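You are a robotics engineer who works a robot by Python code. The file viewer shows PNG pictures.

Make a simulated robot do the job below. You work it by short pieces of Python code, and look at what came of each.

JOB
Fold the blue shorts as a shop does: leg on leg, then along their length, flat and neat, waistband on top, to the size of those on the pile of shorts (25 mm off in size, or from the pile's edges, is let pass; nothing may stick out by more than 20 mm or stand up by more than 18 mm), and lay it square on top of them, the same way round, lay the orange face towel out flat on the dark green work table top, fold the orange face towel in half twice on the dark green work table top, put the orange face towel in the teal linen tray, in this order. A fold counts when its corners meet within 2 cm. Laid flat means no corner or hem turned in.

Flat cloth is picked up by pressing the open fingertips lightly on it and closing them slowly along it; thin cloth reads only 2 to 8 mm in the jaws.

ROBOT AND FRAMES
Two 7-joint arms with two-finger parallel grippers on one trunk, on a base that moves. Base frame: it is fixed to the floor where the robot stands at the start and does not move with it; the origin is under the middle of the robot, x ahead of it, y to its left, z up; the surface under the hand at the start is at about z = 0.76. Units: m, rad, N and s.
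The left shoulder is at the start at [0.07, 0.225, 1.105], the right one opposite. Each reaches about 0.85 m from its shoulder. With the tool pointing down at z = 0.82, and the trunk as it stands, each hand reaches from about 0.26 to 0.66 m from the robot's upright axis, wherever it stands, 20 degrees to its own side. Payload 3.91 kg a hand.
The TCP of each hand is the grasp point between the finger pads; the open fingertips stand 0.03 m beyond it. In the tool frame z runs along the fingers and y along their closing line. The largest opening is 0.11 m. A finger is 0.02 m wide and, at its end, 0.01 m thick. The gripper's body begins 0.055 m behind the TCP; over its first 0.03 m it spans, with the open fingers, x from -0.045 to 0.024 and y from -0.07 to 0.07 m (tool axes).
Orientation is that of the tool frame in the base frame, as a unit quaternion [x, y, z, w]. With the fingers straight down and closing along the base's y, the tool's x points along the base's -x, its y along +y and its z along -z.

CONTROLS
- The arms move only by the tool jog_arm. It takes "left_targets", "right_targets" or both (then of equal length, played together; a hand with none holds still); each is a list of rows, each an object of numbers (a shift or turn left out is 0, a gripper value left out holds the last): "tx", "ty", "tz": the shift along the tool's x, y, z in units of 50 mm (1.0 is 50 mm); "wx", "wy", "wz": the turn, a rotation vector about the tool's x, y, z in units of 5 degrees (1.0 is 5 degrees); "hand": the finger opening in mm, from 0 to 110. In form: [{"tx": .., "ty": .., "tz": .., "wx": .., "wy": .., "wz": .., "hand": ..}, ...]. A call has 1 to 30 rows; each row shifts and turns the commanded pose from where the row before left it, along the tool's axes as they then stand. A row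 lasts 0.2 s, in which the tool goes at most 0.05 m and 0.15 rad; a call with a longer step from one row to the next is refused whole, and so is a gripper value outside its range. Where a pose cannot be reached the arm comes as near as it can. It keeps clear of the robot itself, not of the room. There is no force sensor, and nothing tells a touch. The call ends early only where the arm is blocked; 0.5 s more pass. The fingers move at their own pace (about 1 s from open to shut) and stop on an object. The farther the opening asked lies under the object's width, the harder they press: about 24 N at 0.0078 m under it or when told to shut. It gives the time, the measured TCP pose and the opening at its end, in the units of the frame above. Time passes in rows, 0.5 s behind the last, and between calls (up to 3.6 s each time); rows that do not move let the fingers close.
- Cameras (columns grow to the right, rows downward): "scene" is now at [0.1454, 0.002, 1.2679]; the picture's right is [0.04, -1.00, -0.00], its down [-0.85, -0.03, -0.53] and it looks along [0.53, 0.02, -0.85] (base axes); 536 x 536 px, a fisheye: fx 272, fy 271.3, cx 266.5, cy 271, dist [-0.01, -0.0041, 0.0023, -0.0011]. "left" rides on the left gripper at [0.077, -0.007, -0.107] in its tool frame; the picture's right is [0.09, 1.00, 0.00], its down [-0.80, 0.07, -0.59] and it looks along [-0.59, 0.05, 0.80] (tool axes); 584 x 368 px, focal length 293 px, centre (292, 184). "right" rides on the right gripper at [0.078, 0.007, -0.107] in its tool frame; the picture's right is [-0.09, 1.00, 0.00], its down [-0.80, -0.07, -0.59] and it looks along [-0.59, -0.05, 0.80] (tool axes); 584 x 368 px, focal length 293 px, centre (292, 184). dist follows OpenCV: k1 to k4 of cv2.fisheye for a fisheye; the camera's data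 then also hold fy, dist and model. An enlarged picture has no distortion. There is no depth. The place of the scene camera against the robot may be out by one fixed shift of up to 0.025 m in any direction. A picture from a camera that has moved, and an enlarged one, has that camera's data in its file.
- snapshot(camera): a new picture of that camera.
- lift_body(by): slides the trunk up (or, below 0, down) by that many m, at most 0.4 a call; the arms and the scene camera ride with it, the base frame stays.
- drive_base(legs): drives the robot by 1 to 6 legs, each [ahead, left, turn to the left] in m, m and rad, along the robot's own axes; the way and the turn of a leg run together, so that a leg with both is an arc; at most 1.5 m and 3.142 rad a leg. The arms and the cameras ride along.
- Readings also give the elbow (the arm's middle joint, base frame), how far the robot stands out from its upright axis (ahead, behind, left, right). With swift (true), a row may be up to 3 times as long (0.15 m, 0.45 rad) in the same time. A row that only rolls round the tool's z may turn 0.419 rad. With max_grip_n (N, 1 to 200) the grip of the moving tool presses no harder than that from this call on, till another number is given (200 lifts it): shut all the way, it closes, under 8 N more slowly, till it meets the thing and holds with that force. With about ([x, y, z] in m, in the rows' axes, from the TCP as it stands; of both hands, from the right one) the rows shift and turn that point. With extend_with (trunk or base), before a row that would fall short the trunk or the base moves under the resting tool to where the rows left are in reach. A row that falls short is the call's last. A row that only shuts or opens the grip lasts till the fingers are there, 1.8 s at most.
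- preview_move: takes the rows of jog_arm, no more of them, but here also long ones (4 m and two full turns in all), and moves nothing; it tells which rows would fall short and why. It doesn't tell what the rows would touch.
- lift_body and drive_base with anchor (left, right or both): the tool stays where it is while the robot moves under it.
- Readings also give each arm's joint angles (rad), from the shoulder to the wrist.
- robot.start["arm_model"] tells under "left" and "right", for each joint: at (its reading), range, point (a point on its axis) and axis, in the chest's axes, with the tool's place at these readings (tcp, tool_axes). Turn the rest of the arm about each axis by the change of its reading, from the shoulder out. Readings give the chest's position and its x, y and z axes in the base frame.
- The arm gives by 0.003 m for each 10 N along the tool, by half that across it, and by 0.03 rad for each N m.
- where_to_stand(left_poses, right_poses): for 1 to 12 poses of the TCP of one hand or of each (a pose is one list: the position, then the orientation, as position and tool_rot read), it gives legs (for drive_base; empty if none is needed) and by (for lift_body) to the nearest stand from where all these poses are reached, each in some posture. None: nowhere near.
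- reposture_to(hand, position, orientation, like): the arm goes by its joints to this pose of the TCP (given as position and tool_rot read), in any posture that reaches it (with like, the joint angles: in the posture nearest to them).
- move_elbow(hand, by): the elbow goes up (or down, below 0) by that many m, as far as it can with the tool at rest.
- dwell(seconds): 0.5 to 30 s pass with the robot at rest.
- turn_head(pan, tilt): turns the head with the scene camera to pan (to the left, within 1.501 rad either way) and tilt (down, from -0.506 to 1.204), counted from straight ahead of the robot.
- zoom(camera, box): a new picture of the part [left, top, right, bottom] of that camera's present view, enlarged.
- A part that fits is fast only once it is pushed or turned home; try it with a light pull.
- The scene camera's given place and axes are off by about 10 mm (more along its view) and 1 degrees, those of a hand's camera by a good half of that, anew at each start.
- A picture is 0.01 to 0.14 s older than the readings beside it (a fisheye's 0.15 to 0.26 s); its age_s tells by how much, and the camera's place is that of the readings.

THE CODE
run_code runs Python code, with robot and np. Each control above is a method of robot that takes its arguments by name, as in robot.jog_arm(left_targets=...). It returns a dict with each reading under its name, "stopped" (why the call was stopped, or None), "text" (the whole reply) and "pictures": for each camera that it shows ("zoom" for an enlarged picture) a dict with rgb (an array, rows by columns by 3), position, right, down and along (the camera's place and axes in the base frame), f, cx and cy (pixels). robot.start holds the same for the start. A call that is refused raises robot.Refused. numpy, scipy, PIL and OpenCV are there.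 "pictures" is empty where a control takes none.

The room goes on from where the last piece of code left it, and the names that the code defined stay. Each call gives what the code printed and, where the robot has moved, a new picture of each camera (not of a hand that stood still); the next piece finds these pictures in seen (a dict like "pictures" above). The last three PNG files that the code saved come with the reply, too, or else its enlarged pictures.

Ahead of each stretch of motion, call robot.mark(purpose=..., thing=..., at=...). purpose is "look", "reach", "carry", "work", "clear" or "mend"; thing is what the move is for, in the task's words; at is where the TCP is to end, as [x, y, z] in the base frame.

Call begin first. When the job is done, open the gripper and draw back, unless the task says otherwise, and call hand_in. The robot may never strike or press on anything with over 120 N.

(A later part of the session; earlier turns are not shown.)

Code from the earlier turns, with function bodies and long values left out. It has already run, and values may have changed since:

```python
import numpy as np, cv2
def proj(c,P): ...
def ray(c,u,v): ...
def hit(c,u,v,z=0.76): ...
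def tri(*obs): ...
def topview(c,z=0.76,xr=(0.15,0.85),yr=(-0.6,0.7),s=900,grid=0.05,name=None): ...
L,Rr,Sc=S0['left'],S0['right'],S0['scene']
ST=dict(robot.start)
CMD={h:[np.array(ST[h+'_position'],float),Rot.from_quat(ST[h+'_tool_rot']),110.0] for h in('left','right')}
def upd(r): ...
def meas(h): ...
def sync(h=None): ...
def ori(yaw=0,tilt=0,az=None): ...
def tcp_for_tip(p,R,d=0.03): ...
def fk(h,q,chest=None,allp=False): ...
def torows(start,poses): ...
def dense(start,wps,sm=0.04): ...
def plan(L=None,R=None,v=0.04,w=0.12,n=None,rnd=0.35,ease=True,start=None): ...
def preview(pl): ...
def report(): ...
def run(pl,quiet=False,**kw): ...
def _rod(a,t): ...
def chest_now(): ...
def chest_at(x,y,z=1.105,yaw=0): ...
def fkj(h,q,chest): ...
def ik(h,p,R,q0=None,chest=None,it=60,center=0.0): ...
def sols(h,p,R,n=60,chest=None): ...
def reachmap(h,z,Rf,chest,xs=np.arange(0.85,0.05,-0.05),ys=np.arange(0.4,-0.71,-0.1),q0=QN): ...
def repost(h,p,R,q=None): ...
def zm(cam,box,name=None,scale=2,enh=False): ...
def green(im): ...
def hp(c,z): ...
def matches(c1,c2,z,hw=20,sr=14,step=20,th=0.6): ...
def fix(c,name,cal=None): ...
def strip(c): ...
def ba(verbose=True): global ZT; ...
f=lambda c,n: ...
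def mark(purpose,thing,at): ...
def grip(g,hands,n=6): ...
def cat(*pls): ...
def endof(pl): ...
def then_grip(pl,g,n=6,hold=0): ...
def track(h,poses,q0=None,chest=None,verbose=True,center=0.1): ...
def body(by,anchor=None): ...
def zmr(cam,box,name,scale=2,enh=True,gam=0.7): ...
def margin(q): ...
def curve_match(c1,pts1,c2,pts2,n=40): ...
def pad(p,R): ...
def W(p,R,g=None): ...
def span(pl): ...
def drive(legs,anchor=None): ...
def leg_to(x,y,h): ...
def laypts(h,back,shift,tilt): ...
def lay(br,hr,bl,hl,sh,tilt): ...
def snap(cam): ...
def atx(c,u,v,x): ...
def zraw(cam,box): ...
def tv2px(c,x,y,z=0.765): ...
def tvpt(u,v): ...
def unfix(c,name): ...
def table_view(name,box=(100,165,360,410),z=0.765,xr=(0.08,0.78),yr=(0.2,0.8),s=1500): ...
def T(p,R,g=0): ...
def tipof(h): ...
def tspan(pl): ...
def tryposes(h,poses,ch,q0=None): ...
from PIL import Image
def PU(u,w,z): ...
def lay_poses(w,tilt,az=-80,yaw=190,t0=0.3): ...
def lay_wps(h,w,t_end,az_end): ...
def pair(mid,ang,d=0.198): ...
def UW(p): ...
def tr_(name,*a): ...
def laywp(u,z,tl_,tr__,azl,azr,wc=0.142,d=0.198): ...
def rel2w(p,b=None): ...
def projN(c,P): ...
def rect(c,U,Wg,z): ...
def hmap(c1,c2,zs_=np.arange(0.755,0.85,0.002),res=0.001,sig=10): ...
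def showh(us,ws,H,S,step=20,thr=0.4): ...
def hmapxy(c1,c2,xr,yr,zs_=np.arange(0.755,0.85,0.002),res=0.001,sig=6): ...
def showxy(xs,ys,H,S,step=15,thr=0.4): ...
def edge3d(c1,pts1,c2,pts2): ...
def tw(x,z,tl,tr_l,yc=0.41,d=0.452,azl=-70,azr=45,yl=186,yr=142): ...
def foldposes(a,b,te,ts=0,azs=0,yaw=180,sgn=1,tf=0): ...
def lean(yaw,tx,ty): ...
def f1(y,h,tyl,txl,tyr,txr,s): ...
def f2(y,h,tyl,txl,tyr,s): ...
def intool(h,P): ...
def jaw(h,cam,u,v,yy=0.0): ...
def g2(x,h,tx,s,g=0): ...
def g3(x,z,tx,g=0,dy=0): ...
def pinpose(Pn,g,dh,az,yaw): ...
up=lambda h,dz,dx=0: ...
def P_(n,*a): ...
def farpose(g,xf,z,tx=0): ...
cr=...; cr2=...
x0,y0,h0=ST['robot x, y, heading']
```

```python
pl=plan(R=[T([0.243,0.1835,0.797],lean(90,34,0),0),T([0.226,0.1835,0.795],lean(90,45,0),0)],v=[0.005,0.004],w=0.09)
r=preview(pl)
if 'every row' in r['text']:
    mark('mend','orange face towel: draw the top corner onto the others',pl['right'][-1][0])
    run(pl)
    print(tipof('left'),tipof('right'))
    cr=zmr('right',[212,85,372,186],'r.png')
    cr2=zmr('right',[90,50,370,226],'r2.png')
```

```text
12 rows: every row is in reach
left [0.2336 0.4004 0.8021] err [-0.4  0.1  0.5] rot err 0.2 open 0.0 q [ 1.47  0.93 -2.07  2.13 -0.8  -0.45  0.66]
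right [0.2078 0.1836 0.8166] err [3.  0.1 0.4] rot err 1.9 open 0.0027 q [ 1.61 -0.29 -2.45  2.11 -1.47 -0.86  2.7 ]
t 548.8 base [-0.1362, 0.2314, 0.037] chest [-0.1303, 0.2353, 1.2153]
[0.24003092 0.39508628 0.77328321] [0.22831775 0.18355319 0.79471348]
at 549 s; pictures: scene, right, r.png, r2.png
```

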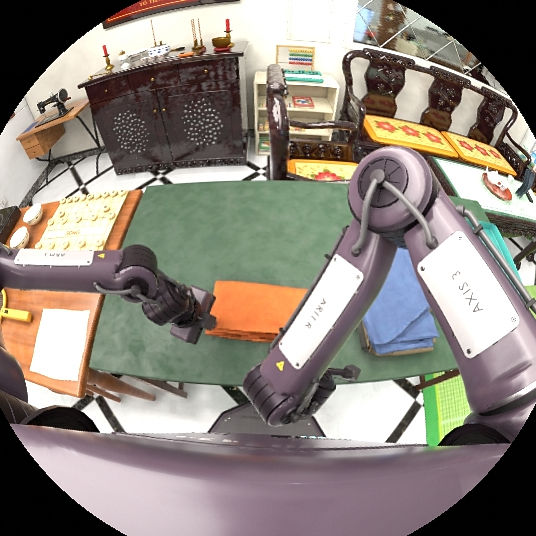

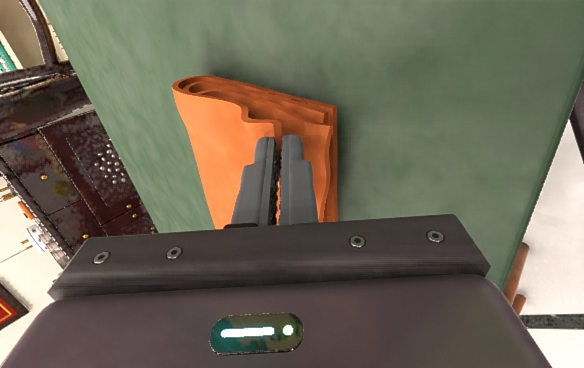

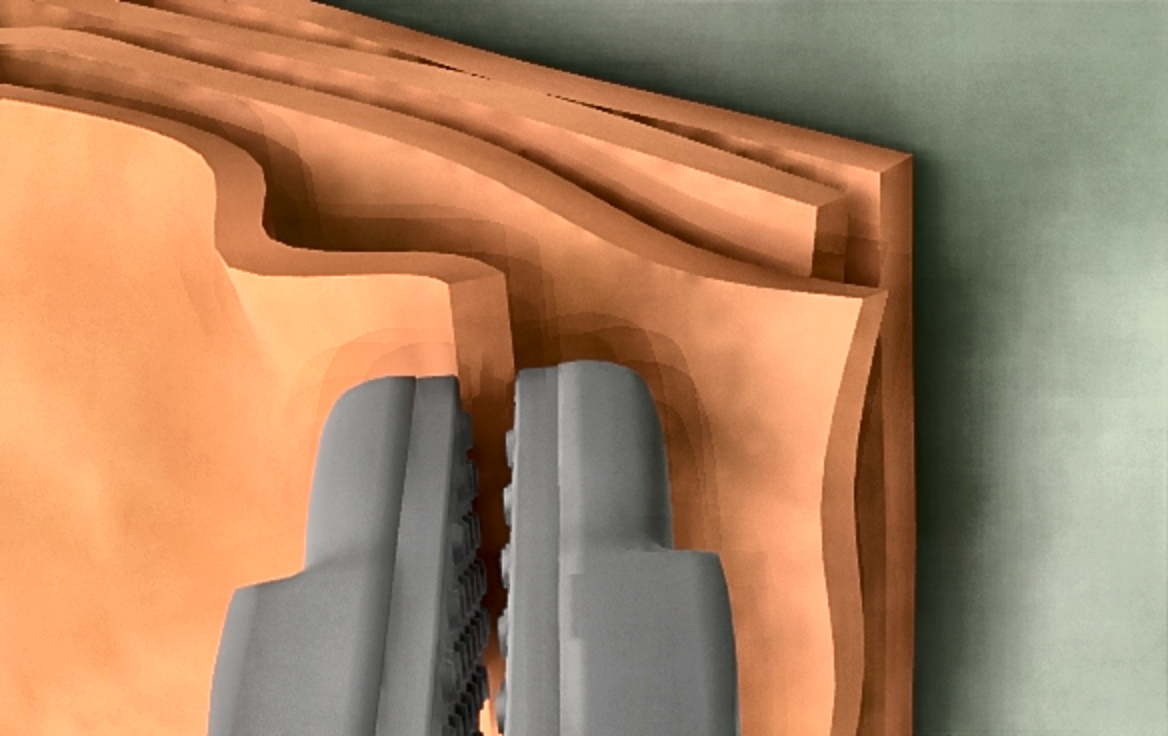

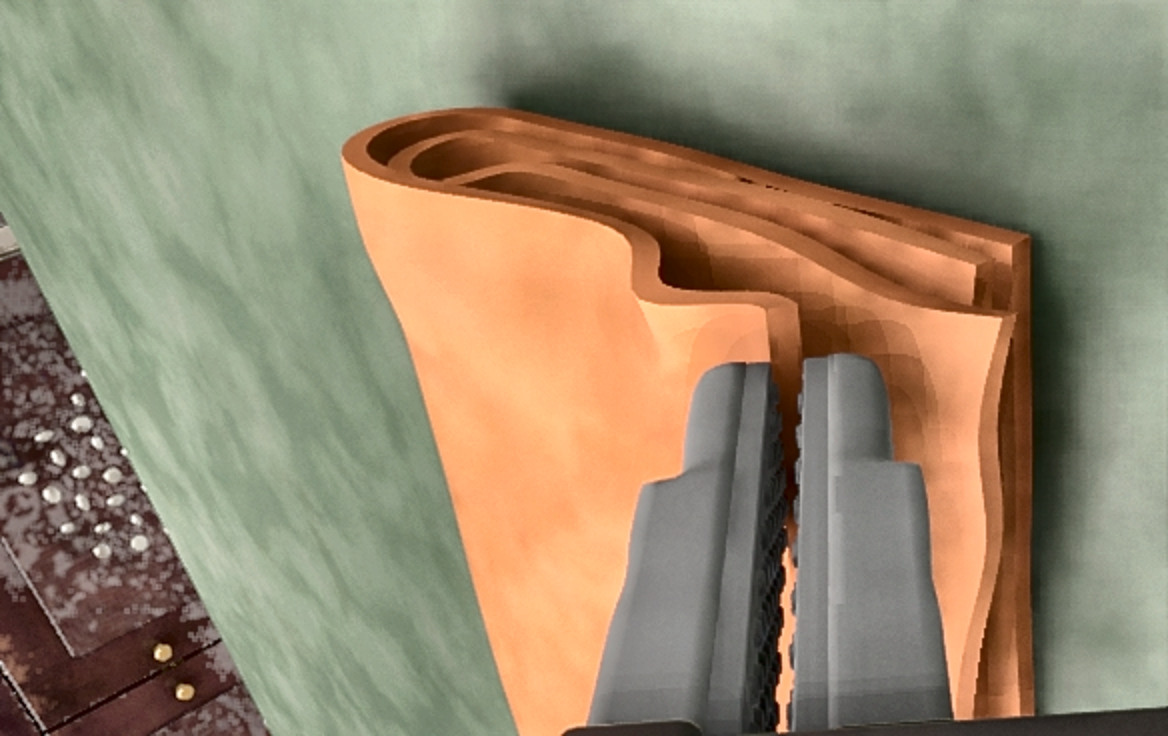

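```python
def hity(c,u,v,y):
    d=ray(c,u,v);return c['position']+d*(y-c['position'][1])/d[1]
print('cam',cr['position'])
for nm,(u,v,z) in dict(b1=(912,154,0.760),b2=(846,193,0.765),it=(886,291,0.771),ot=(503,272,0.792)).items():
    print(nm,[hit(cr,u,v,z+d).round(4) for d in(-0.004,0,0.004)])
print('apex',hit(cr2,343,150,0.775))
for (u,v) in[(343,150),(380,178),(450,192),(560,213),(620,228),(645,255),(645,285),(680,297),(740,298),(785,302)]:
    print((u,v),hity(cr2,u,v,0.167).round(4))
cs=zmr('scene',[195,265,315,365],'s.png')
c3=zmr('right',[170,120,330,240],'r3.png',gam=0.6)
```

```text
cam [0.12018479 0.10285962 0.894671  ]
b1 [array([0.2174, 0.1684, 0.756 ]), array([0.2146, 0.1665, 0.76  ]), array([0.2118, 0.1646, 0.764 ])]
b2 [array([0.2204, 0.1706, 0.761 ]), array([0.2174, 0.1685, 0.765 ]), array([0.2144, 0.1665, 0.769 ])]
it [array([0.2121, 0.1748, 0.767 ]), array([0.2092, 0.1726, 0.771 ]), array([0.2063, 0.1703, 0.775 ])]
ot [array([0.2332, 0.1702, 0.788 ]), array([0.229 , 0.1676, 0.792 ]), array([0.2247, 0.1651, 0.796 ])]
apex [0.38302481 0.17504611 0.775     ]
(343, 150) [0.3537 0.167  0.7883]
(380, 178) [0.3305 0.167  0.7939]
(450, 192) [0.3114 0.167  0.7916]
(560, 213) [0.285  0.167  0.7882]
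(620, 228) [0.2708 0.167  0.7875]
(645, 255) [0.2587 0.167  0.7927]
(645, 285) [0.2502 0.167  0.7999]
(680, 297) [0.2428 0.167  0.8   ]
(740, 298) [0.2355 0.167  0.7959]
(785, 302) [0.2294 0.167  0.7936]
at 549 s; pictures: s.png, r3.png
```

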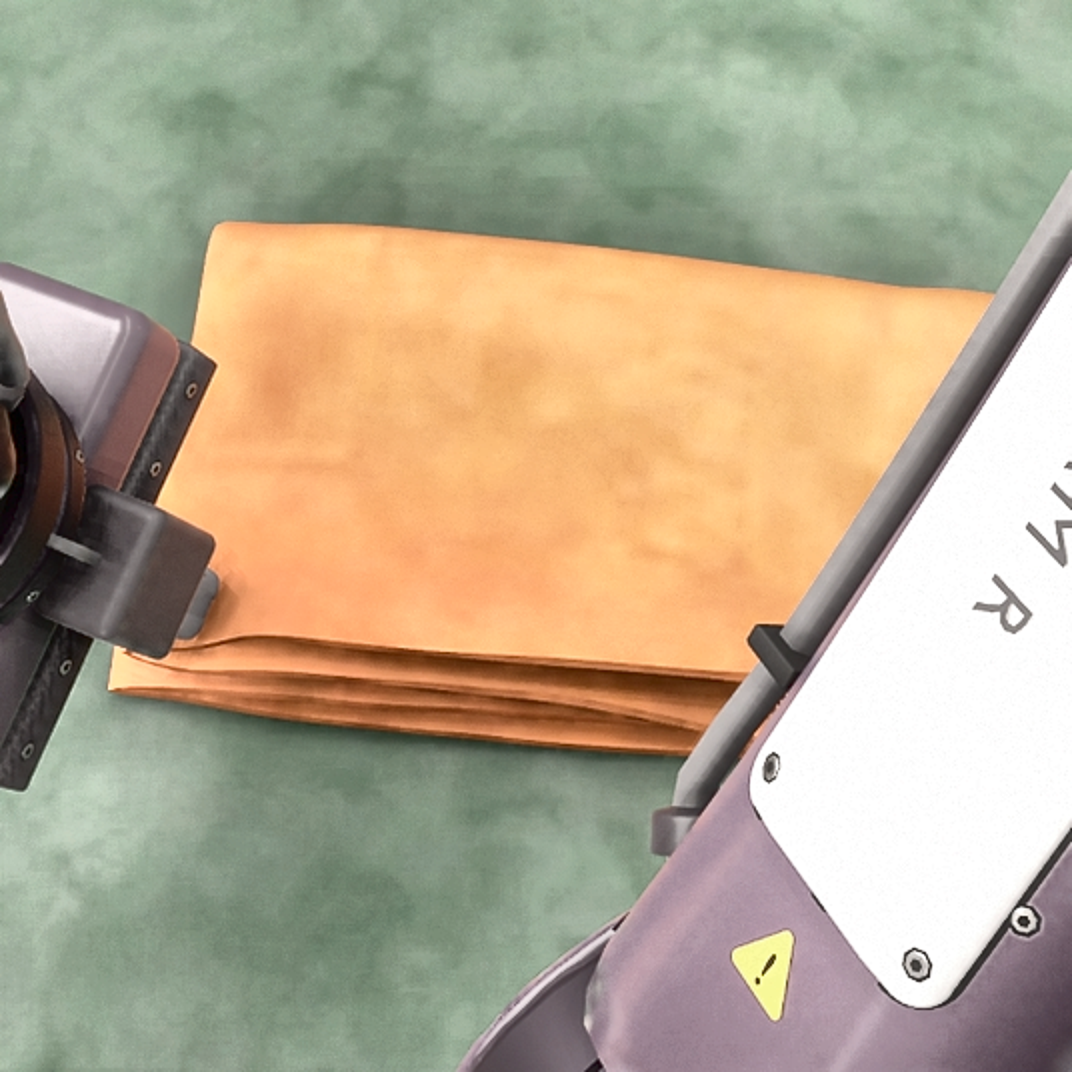

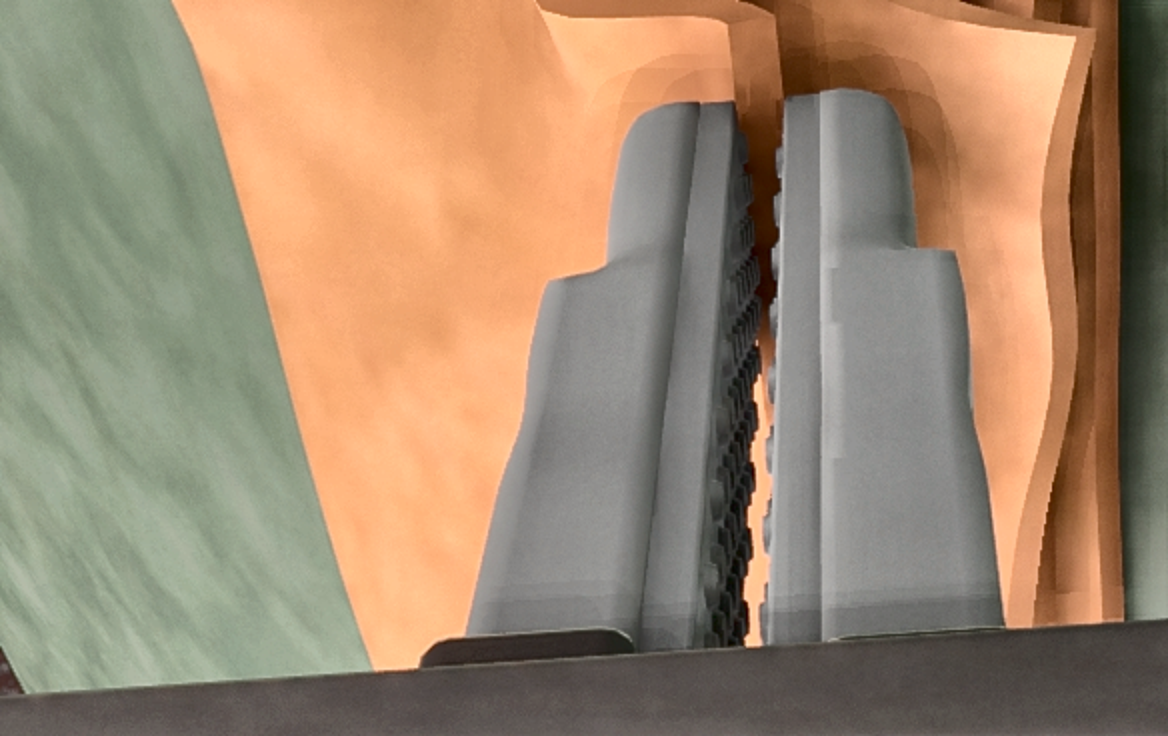

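```python
pl=plan(R=[T([0.2085,0.1835,0.790],lean(90,40,0),0)],v=0.004,w=0.09)
r=preview(pl)
if 'every row' in r['text']:
    mark('mend','orange face towel: draw the top corner onto the others',pl['right'][-1][0])
    run(pl)
    print(tipof('left'),tipof('right'))
    cr=zmr('right',[212,85,372,186],'r.png')
    cr2=zmr('right',[90,50,370,226],'r2.png')
```

```text
5 rows: every row is in reach
left [0.2336 0.4002 0.8027] err [-0.4 -0.1  1.1] rot err 0.2 open 0.0 q [ 1.45  0.94 -2.06  2.13 -0.8  -0.45  0.65]
right [0.1929 0.1826 0.8145] err [ 3.7 -0.9  1.5] rot err 1.5 open 0.0027 q [ 1.57 -0.19 -2.38  2.13 -1.46 -0.87  2.6 ]
t 550.1 base [-0.1362, 0.2313, 0.037] chest [-0.1299, 0.2361, 1.2157]
[0.24006408 0.39483969 0.77389926] [0.21160041 0.18249388 0.79104188]
at 550 s; pictures: scene, right, r.png, r2.png
```

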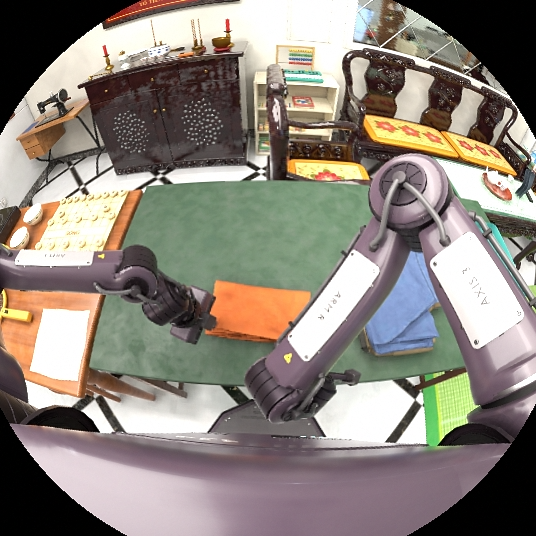

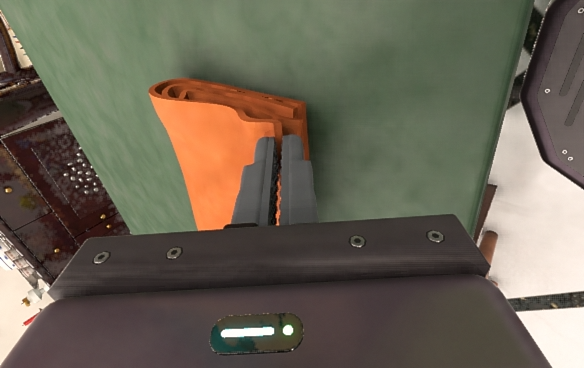

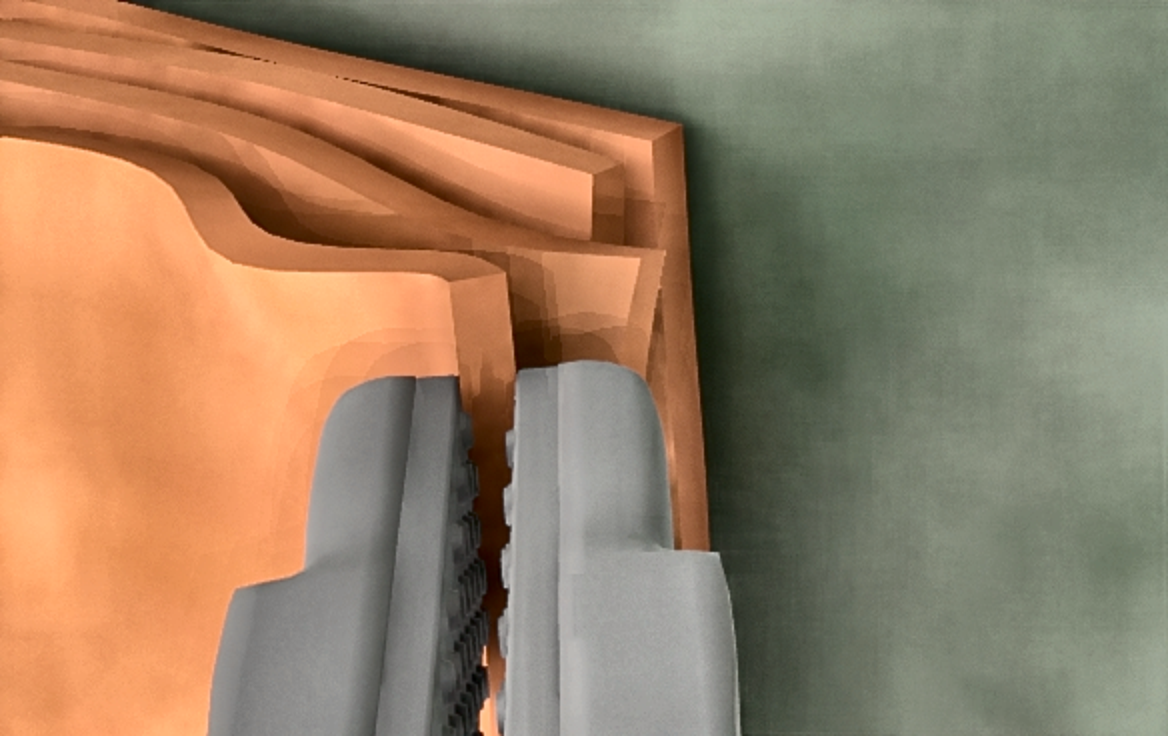

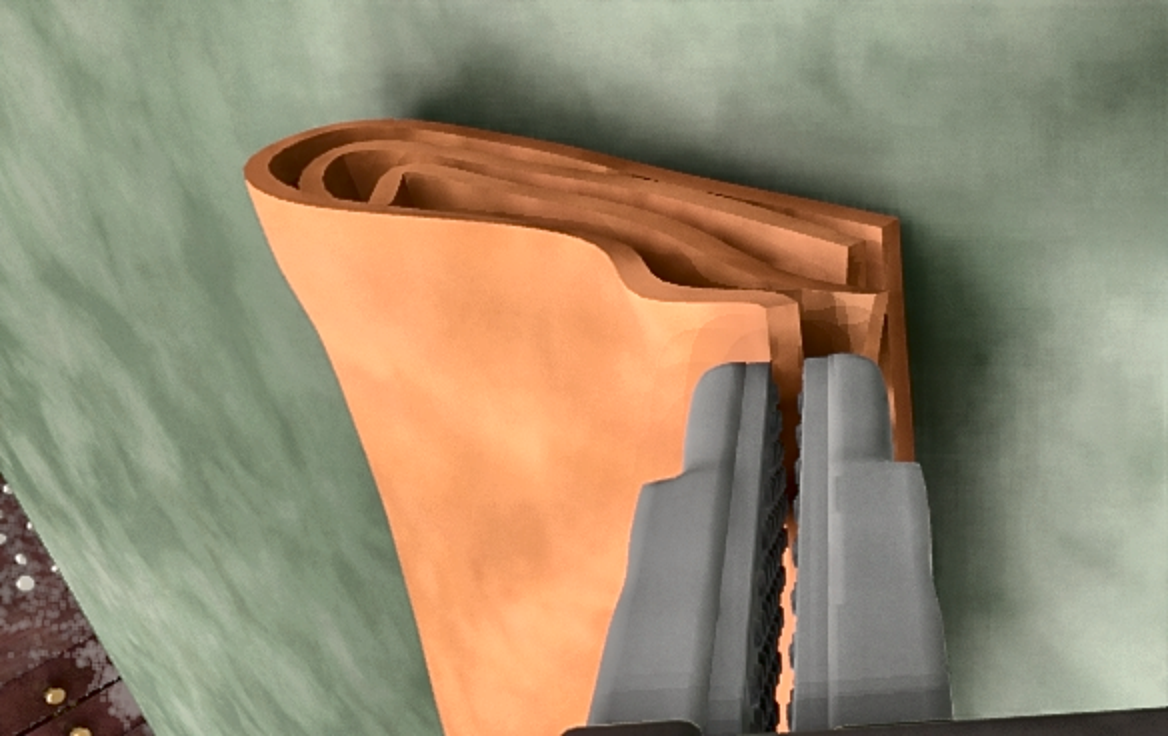

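```python
print('cam',cr['position'])
for nm,(u,v,z) in dict(b1=(682,125,0.760),b2=(622,160,0.765),it=(665,251,0.772),ot=(505,272,0.79)).items():
    print(nm,[hit(cr,u,v,z+d).round(4) for d in(-0.004,0,0.004)])
for (u,v) in[(245,175),(300,205),(400,213),(500,218),(590,238),(625,265),(650,292),(700,297),(740,298),(785,302)]:
    print((u,v),hity(cr2,u,v,0.166).round(4))
c3=zmr('right',[140,70,240,133],'r3.png',gam=0.55)
cs=zmr('scene',[195,265,315,365],'s.png')
```

```text
cam [0.11047334 0.10293921 0.89875129]
b1 [array([0.2164, 0.1679, 0.756 ]), array([0.2134, 0.1661, 0.76  ]), array([0.2104, 0.1643, 0.764 ])]
b2 [array([0.2192, 0.1698, 0.761 ]), array([0.216 , 0.1678, 0.765 ]), array([0.2129, 0.1659, 0.769 ])]
it [array([0.2099, 0.1734, 0.768 ]), array([0.2068, 0.1713, 0.772 ]), array([0.2038, 0.1691, 0.776 ])]
ot [array([0.2114, 0.1685, 0.786 ]), array([0.2078, 0.1662, 0.79  ]), array([0.2043, 0.1638, 0.794 ])]
(245, 175) [0.3336 0.166  0.7941]
(300, 205) [0.3081 0.166  0.7989]
(400, 213) [0.2879 0.166  0.7934]
(500, 218) [0.2702 0.166  0.7874]
(590, 238) [0.2502 0.166  0.7868]
(625, 265) [0.2376 0.166  0.7918]
(650, 292) [0.2276 0.166  0.7969]
(700, 297) [0.2203 0.166  0.7949]
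(740, 298) [0.2153 0.166  0.7927]
(785, 302) [0.2092 0.166  0.7909]
at 550 s; pictures: r3.png, s.png
```

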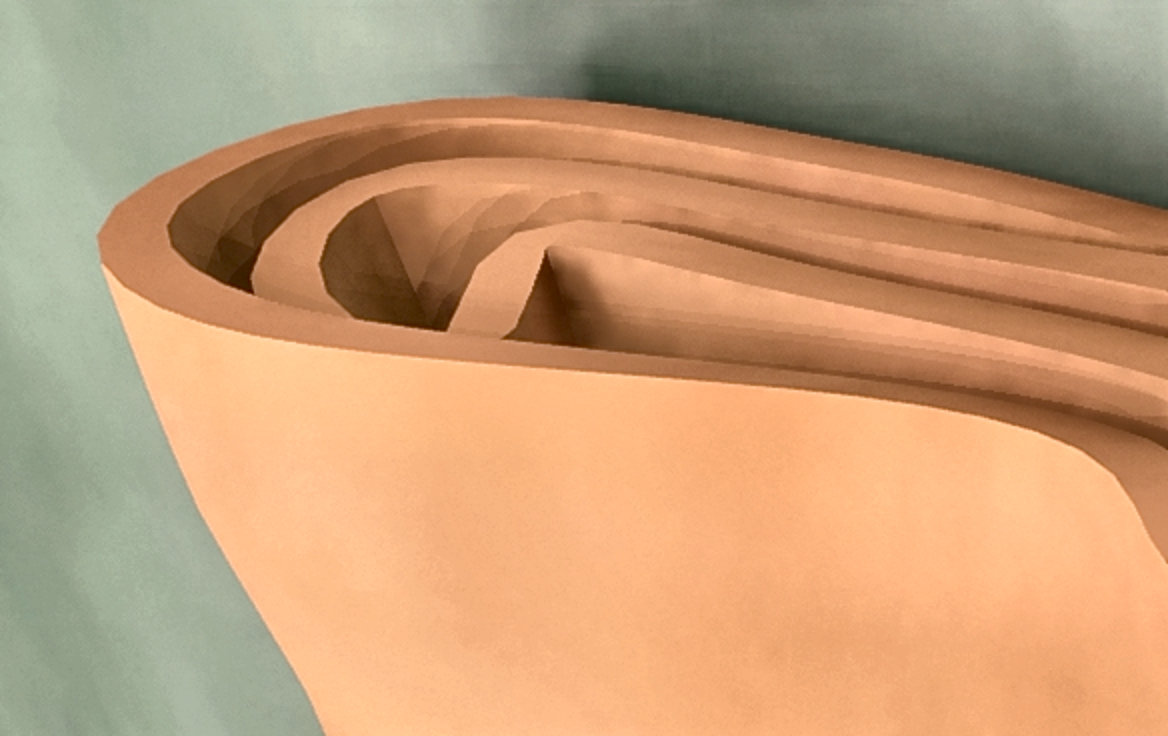

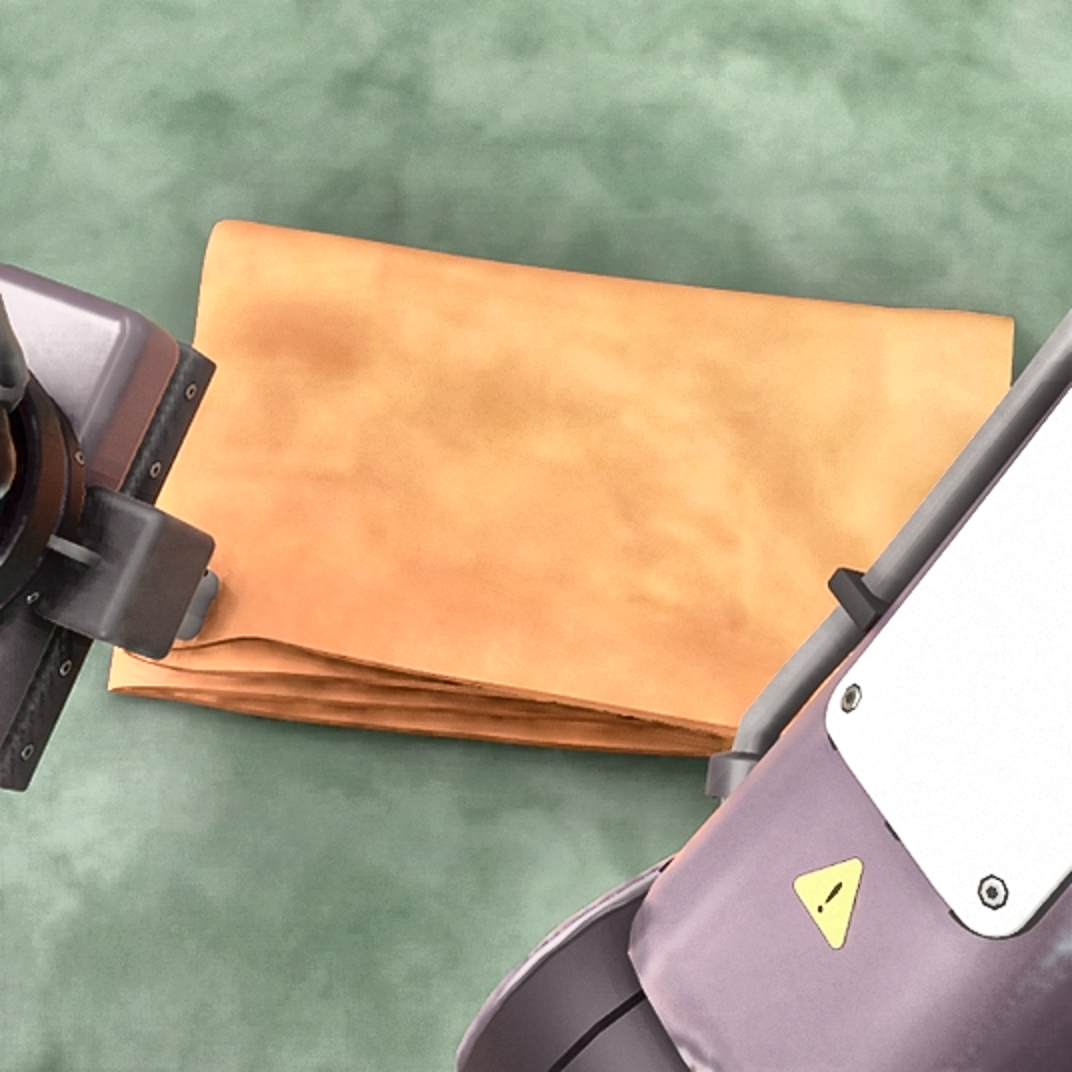

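```python
R40=lean(90,40,0)
pl1=plan(R=[T([0.2095,0.1835,0.783],R40,0)],n=3,ease=False)
pl1=then_grip(pl1,14,n=2,hold=2)
st={'right':list(pl1['right'][-1]),'left':list(CMD['left'])}
pl2=plan(R=[T([0.201,0.1835,0.803],lean(90,34,0),14),T([0.225,0.185,0.85],lean(90,15,0),25)],
         L=[(CMD['left'][0]+[0,0,0.012],CMD['left'][1],0),T([0.255,0.385,0.85],ori(262,8,-20),25)],v=[0.008,0.022],w=0.1,start=st)
pl={'right':pl1['right']+pl2['right'],'left':[tuple(CMD['left'])]*len(pl1['right'])+pl2['left']}
r=preview(pl)
if 'every row' in r['text']:
    mark('clear','orange face towel',pl['right'][-1][0])
    run(pl)
    print(tipof('left'),tipof('right'))
    cr=zmr('right',[120,40,380,204],'r.png')
    cl=zmr('left',[190,20,450,184],'l.png')
    cs=zmr('scene',[195,265,315,365],'s.png')
```

```text
15 rows: every row is in reach
left [0.2531 0.3867 0.8808] err [2.  0.3 1.1] rot err 0.3 open 0.0245 q [ 1.64  0.77 -1.9   2.14 -1.23 -0.22  1.16]
right [0.224  0.184  0.8771] err [ 6.8 -1.  -1.9] rot err 1.7 open 0.0252 q [ 1.88  0.3  -2.13  2.21 -1.09 -0.25  1.87]
t 554.4 base [-0.1362, 0.2313, 0.037] chest [-0.1302, 0.2354, 1.2105]
[0.25711587 0.38528145 0.85110386] [0.23090941 0.18400492 0.84790651]
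at 554 s; pictures: scene, right, left, r.png, l.png, s.png
```

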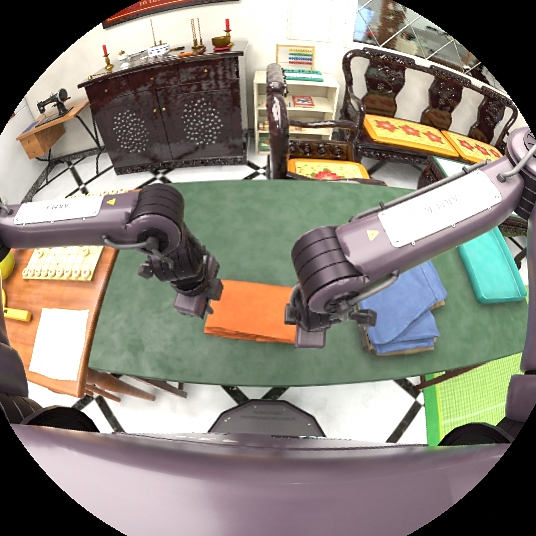

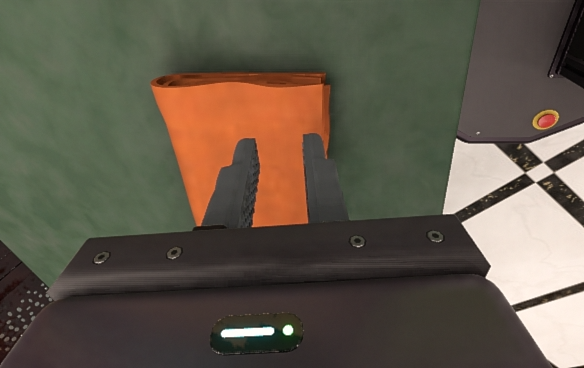

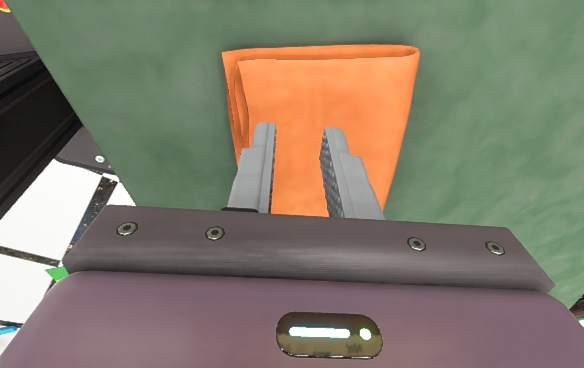

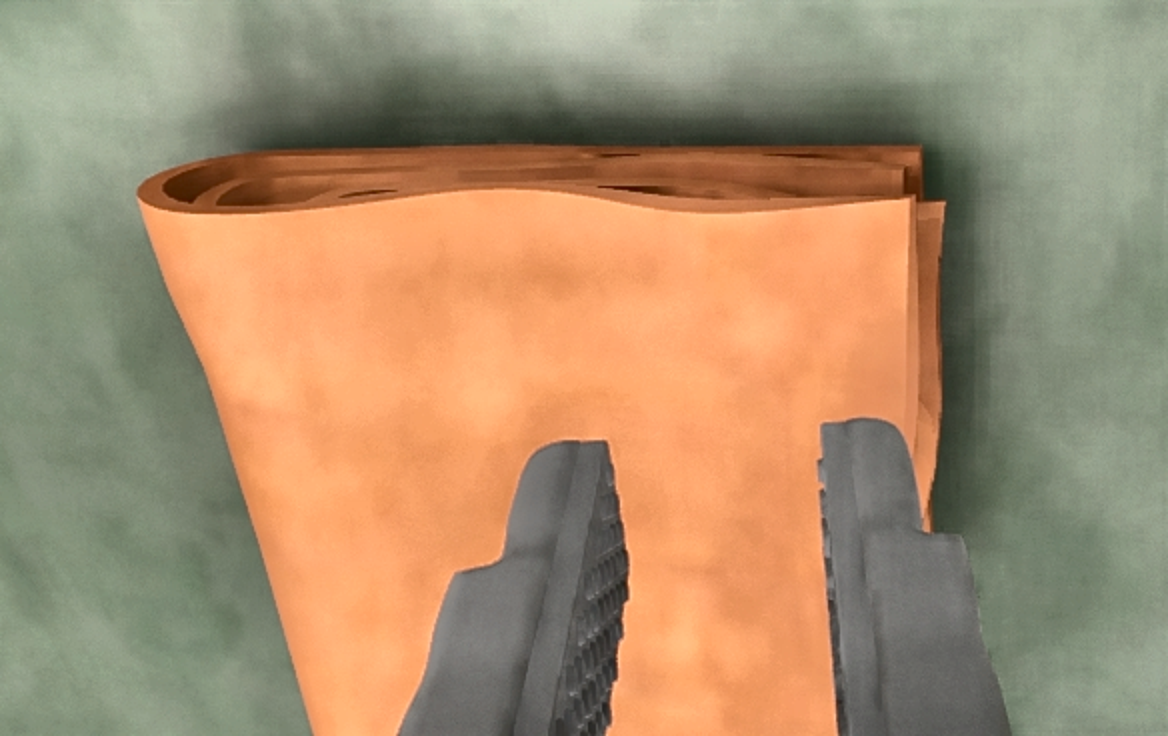

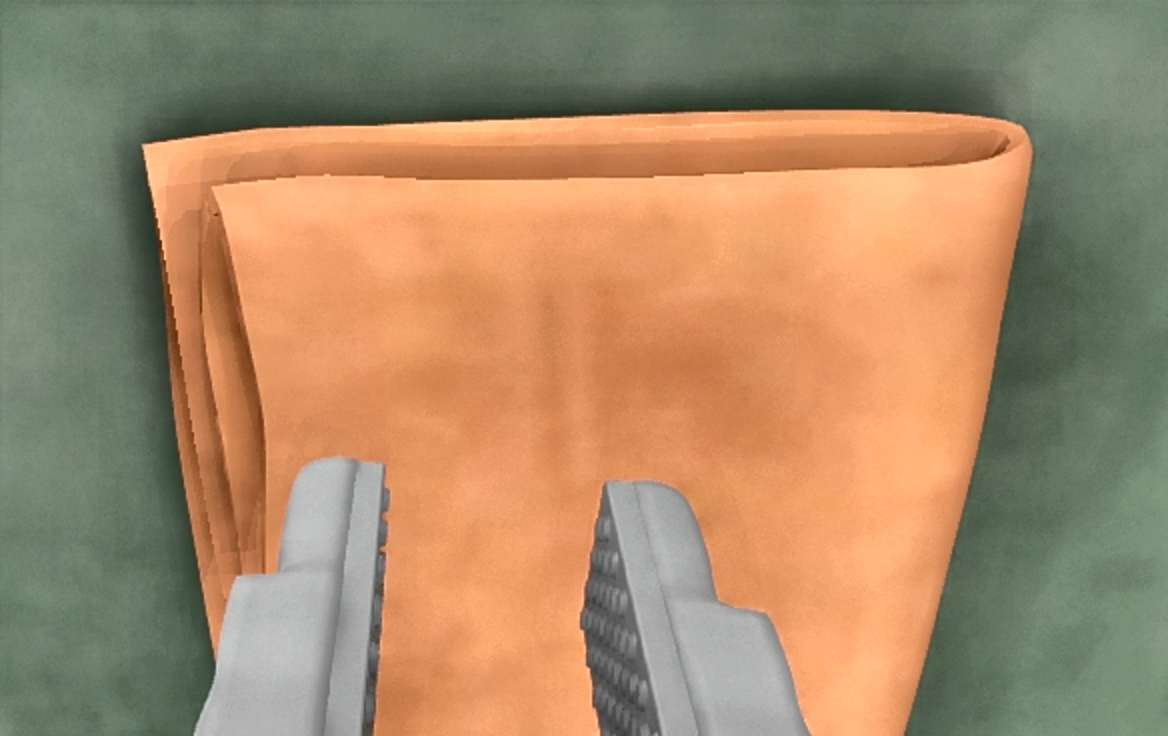

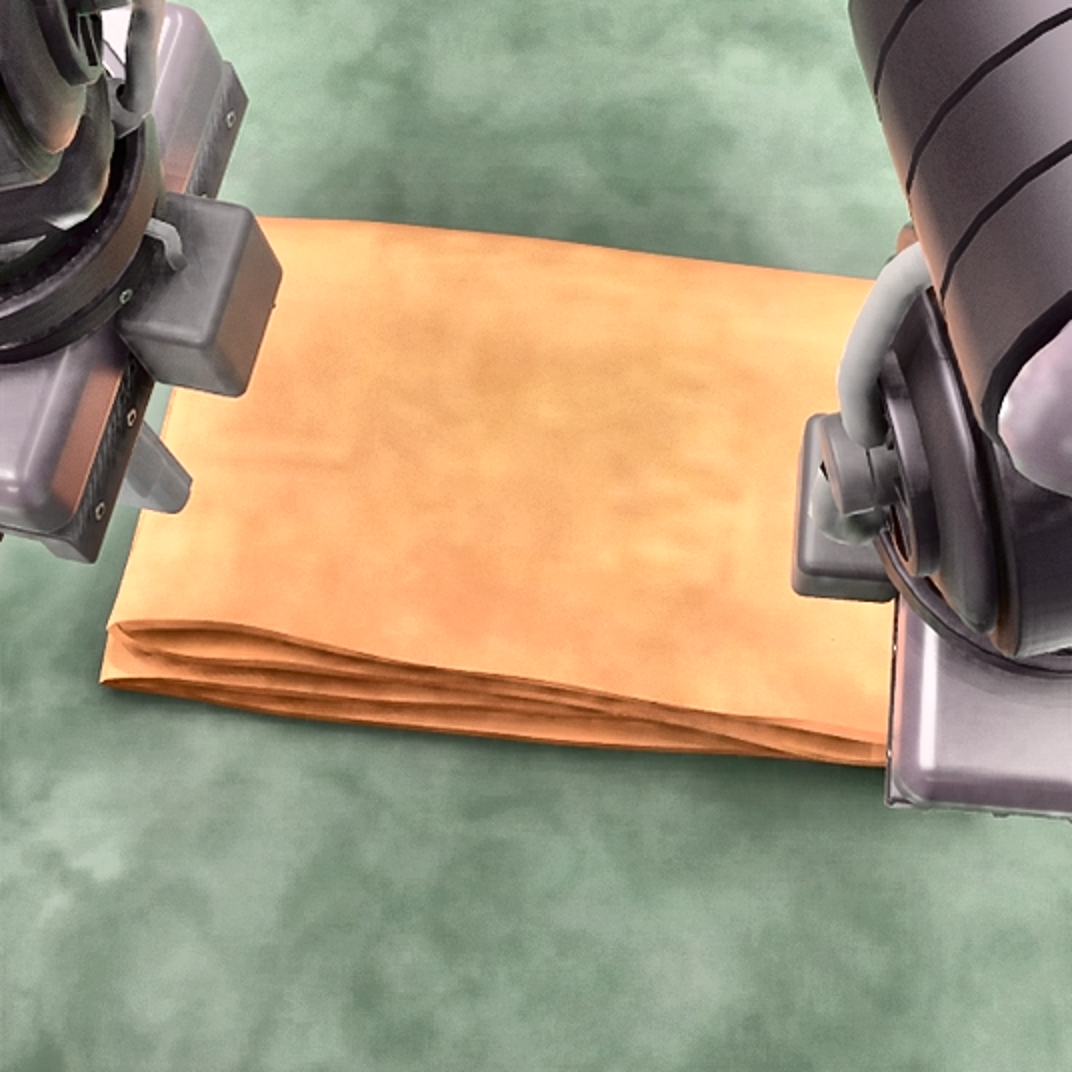

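```python
for nm,(u,v,z) in dict(b1=(921,146,0.760),b2=(905,168,0.766),it=(945,202,0.773),ot=(912,198,0.78),apex=(137,193,0.777)).items():
    print(nm,[hit(cr,u,v,z+d).round(4) for d in(-0.004,0,0.004)])
P_('low',(cl,143,145),(cs,100,683));P_('top',(cl,214,188),(cs,109,627))
print('far-left',hit(cl,1030,145,0.776))
print('near edge',[hit(cs,u,v,0.761).round(3) for u,v in[(260,714),(480,738),(700,754),(880,768)]])
print('far edge',[hit(cs,u,v,0.778).round(3) for u,v in[(260,217),(400,223),(550,240),(700,262),(865,278)]])
crB,clB,csB=cr,cl,cs
ct=zmr('scene',[436,205,536,315],'t.png')
cp=zmr('scene',[345,250,465,370],'p.png')
```

```text
b1 [array([0.2142, 0.1694, 0.756 ]), array([0.2137, 0.1683, 0.76  ]), array([0.2131, 0.1672, 0.764 ])]
b2 [array([0.2162, 0.1714, 0.762 ]), array([0.2156, 0.1702, 0.766 ]), array([0.215, 0.169, 0.77 ])]
it [array([0.2086, 0.175 , 0.769 ]), array([0.2081, 0.1737, 0.773 ]), array([0.2076, 0.1724, 0.777 ])]
ot [array([0.2131, 0.1721, 0.776 ]), array([0.2125, 0.1708, 0.78  ]), array([0.212 , 0.1696, 0.784 ])]
apex [array([0.3596, 0.1706, 0.773 ]), array([0.3563, 0.1694, 0.777 ]), array([0.3531, 0.1682, 0.781 ])]
low [0.2173 0.413  0.7584] [0.0011 0.0011]
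top [0.2282 0.4098 0.774 ] [0.001 0.001]
far-left [0.36064387 0.40490929 0.776     ]
near edge [array([0.211, 0.367, 0.761]), array([0.209, 0.306, 0.761]), array([0.21 , 0.245, 0.761]), array([0.211, 0.196, 0.761])]
far edge [array([0.358, 0.391, 0.778]), array([0.36 , 0.348, 0.778]), array([0.358, 0.302, 0.778]), array([0.354, 0.256, 0.778]), array([0.353, 0.207, 0.778])]
at 554 s; pictures: t.png, p.png
```

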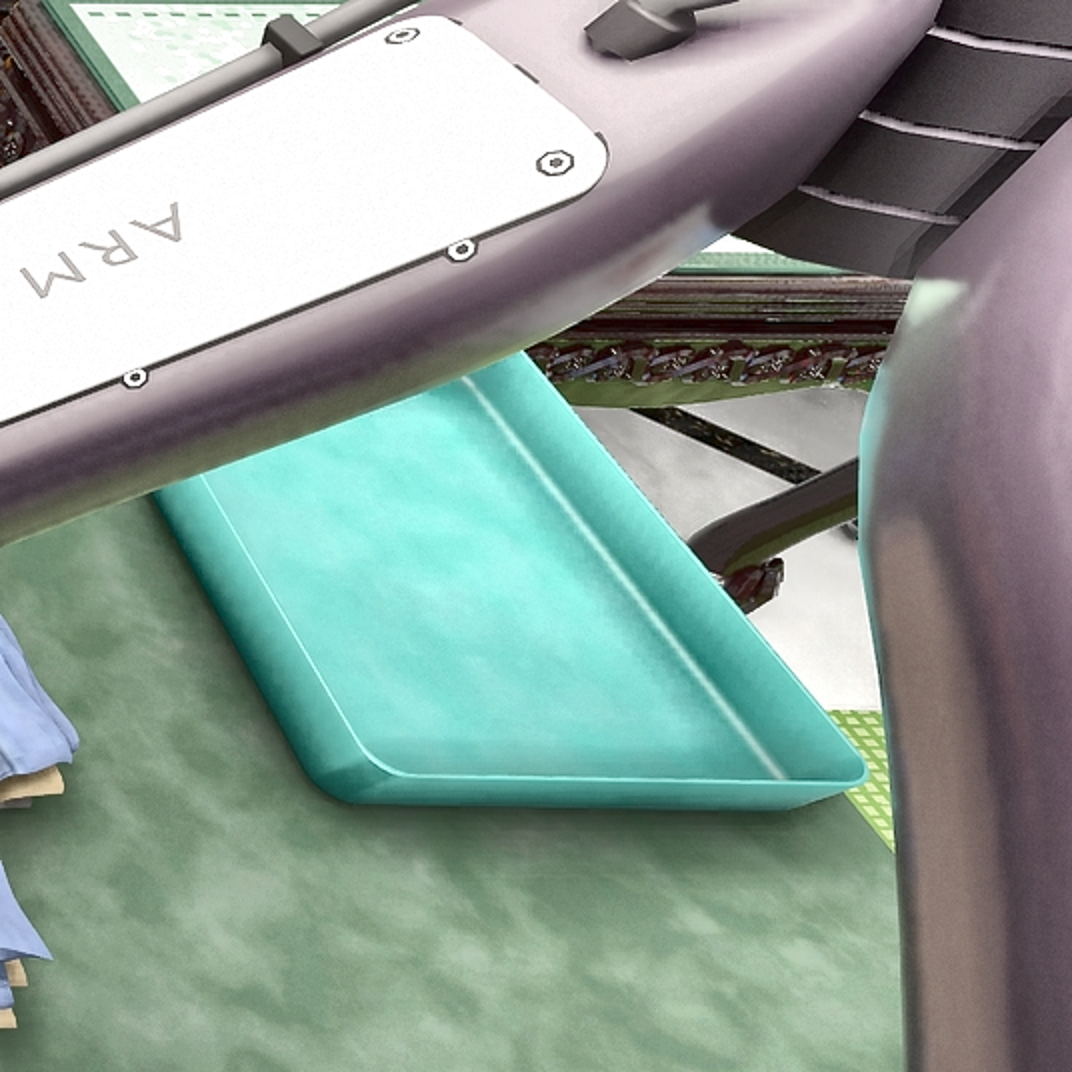

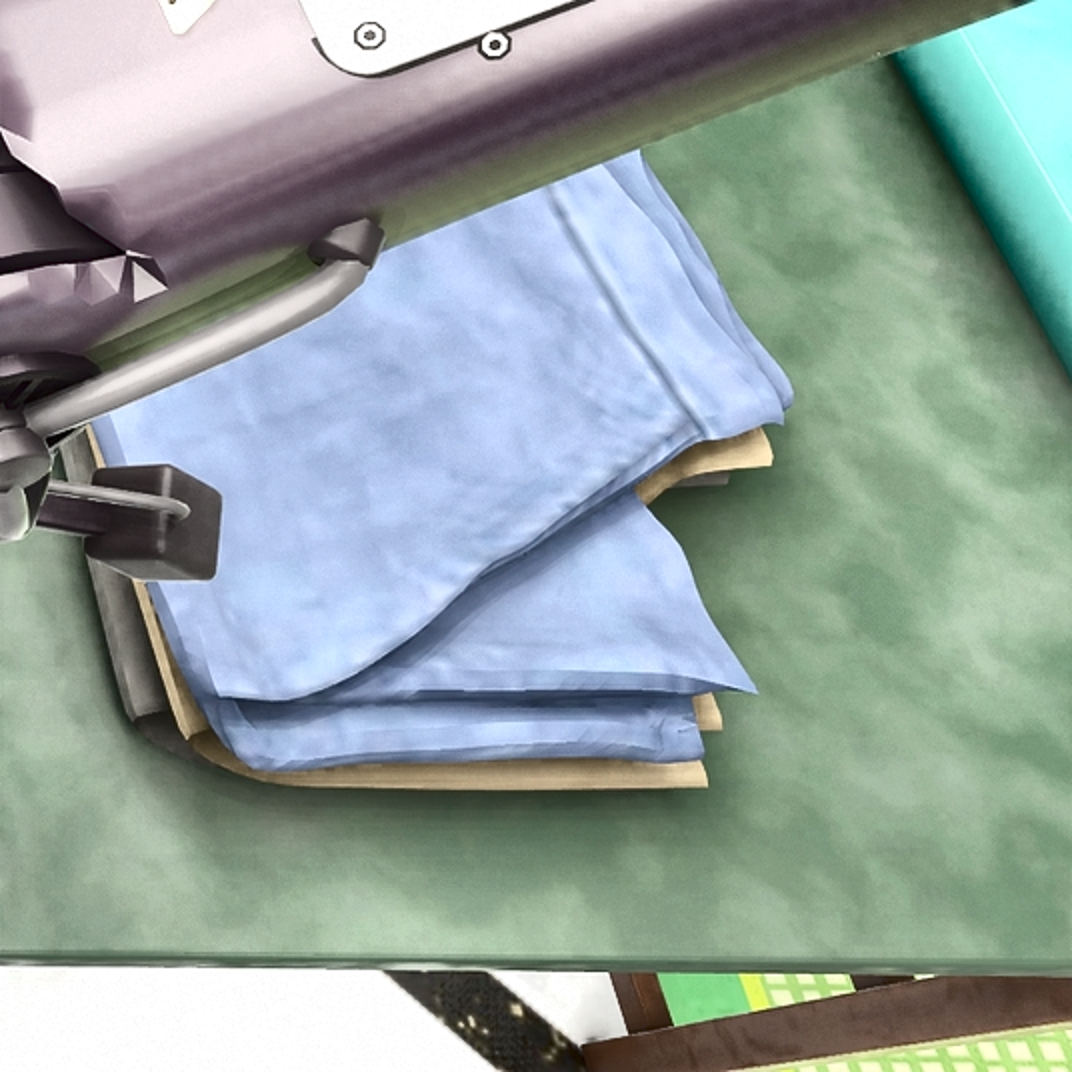

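```python
f=lambda pts,z:[hit(ct,u,v,z)[:2].round(3).tolist() for u,v in pts]
print('cam',ct['position'])
print('bottom left',f([(150,490),(230,635),(305,775)],0.76))
print('bottom near',f([(355,803),(600,808),(795,810)],0.76))
print('floor right',f([(463,378),(620,570),(782,777)],0.764))
for z in(0.79,0.80,0.81,0.82):
    print(z,'rim left',f([(203,475),(365,752)],z),'near',f([(410,775),(845,784)],z),'right',f([(525,352),(860,762)],z))
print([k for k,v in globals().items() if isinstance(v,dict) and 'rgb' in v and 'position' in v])
print(robot.start['pictures'].keys())
```

```text
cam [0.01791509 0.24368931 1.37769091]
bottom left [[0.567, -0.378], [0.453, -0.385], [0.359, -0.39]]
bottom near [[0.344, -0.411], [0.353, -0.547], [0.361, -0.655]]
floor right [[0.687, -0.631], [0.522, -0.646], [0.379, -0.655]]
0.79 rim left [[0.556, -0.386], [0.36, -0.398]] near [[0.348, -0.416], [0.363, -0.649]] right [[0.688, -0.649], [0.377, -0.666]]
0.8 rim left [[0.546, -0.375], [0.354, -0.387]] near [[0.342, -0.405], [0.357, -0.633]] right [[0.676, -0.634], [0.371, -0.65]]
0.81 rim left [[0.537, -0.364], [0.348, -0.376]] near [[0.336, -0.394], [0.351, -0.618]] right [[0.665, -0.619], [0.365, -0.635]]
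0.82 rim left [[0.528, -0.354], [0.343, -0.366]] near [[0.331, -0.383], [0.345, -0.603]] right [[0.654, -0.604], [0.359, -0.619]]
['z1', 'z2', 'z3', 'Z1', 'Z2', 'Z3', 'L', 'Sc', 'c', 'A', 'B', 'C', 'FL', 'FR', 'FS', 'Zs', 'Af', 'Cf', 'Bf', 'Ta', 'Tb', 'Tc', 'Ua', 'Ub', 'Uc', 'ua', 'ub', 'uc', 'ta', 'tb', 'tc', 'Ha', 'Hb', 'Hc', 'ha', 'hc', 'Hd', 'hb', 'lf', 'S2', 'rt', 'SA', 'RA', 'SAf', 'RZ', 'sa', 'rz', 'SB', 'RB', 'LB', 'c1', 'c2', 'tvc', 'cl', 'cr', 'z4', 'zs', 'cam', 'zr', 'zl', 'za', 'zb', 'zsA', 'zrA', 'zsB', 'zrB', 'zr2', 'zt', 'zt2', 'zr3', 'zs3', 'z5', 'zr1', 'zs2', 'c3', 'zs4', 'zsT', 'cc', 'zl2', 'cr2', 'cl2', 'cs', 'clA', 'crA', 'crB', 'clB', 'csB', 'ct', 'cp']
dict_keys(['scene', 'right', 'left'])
at 554 s; pictures: none, as the robot has not moved
```

```python
cands=[]
for k,v in list(globals().items()):
    if isinstance(v,dict) and 'rgb' in v and 'position' in v:
        try:
            uv=proj(v,np.array([[0.35,-0.40,0.8],[0.36,-0.65,0.8],[0.70,-0.37,0.8],[0.71,-0.63,0.8]]))
            H,Wd=v['rgb'].shape[:2]
            ins=((uv[:,0]>0)&(uv[:,0]<Wd)&(uv[:,1]>0)&(uv[:,1]<H)).sum()
            if ins>=3: print(k,ins,np.round(v['position'],3),v['rgb'].shape,round(v['f']),v.get('model'))
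        except Exception as e: print(k,e)
```

```text
Sc 4 [0.145 0.002 1.268] (536, 536, 3) 272 fisheye
lf 4 [0.418 0.332 1.577] (368, 584, 3) 293 None
SAf 4 [0.109 0.391 1.577] (536, 536, 3) 272 fisheye
cc 4 [-0.049  0.366  1.383] (536, 536, 3) 272 fisheye
ct 4 [0.018 0.244 1.378] (1072, 1072, 3) 1176 None
at 554 s; pictures: none, as the robot has not moved
```

```python
S0=fix(robot.start['pictures']['scene'],'scene')
print(np.allclose(S0['position'],Sc['position']),S0['position'],Sc['position'])
a=topview(S0,0.80,(0.28,0.78),(-0.75,-0.30),1400,0.05)
b=topview(ct,0.80,(0.28,0.78),(-0.75,-0.30),1400,0.05)
Image.fromarray(np.hstack([a,b])).save('t2.png')
uv=proj(S0,np.array([[0.5,-0.52,0.78]]))[0];print(uv)
u,v=uv.astype(int)
im=S0['rgb'][v-75:v+75,max(u-75,0):u+75];Image.fromarray(im).resize((im.shape[1]*7,im.shape[0]*7),Image.BICUBIC).save('t3.png');print(u-75,v-75,im.shape)
```

```text
False [0.15159683 0.00132426 1.27208359] [0.1454 0.002  1.2679]
[466.68574832 266.67293177]
391 191 (150, 145, 3)
at 554 s; pictures: t2.png, t3.png
```

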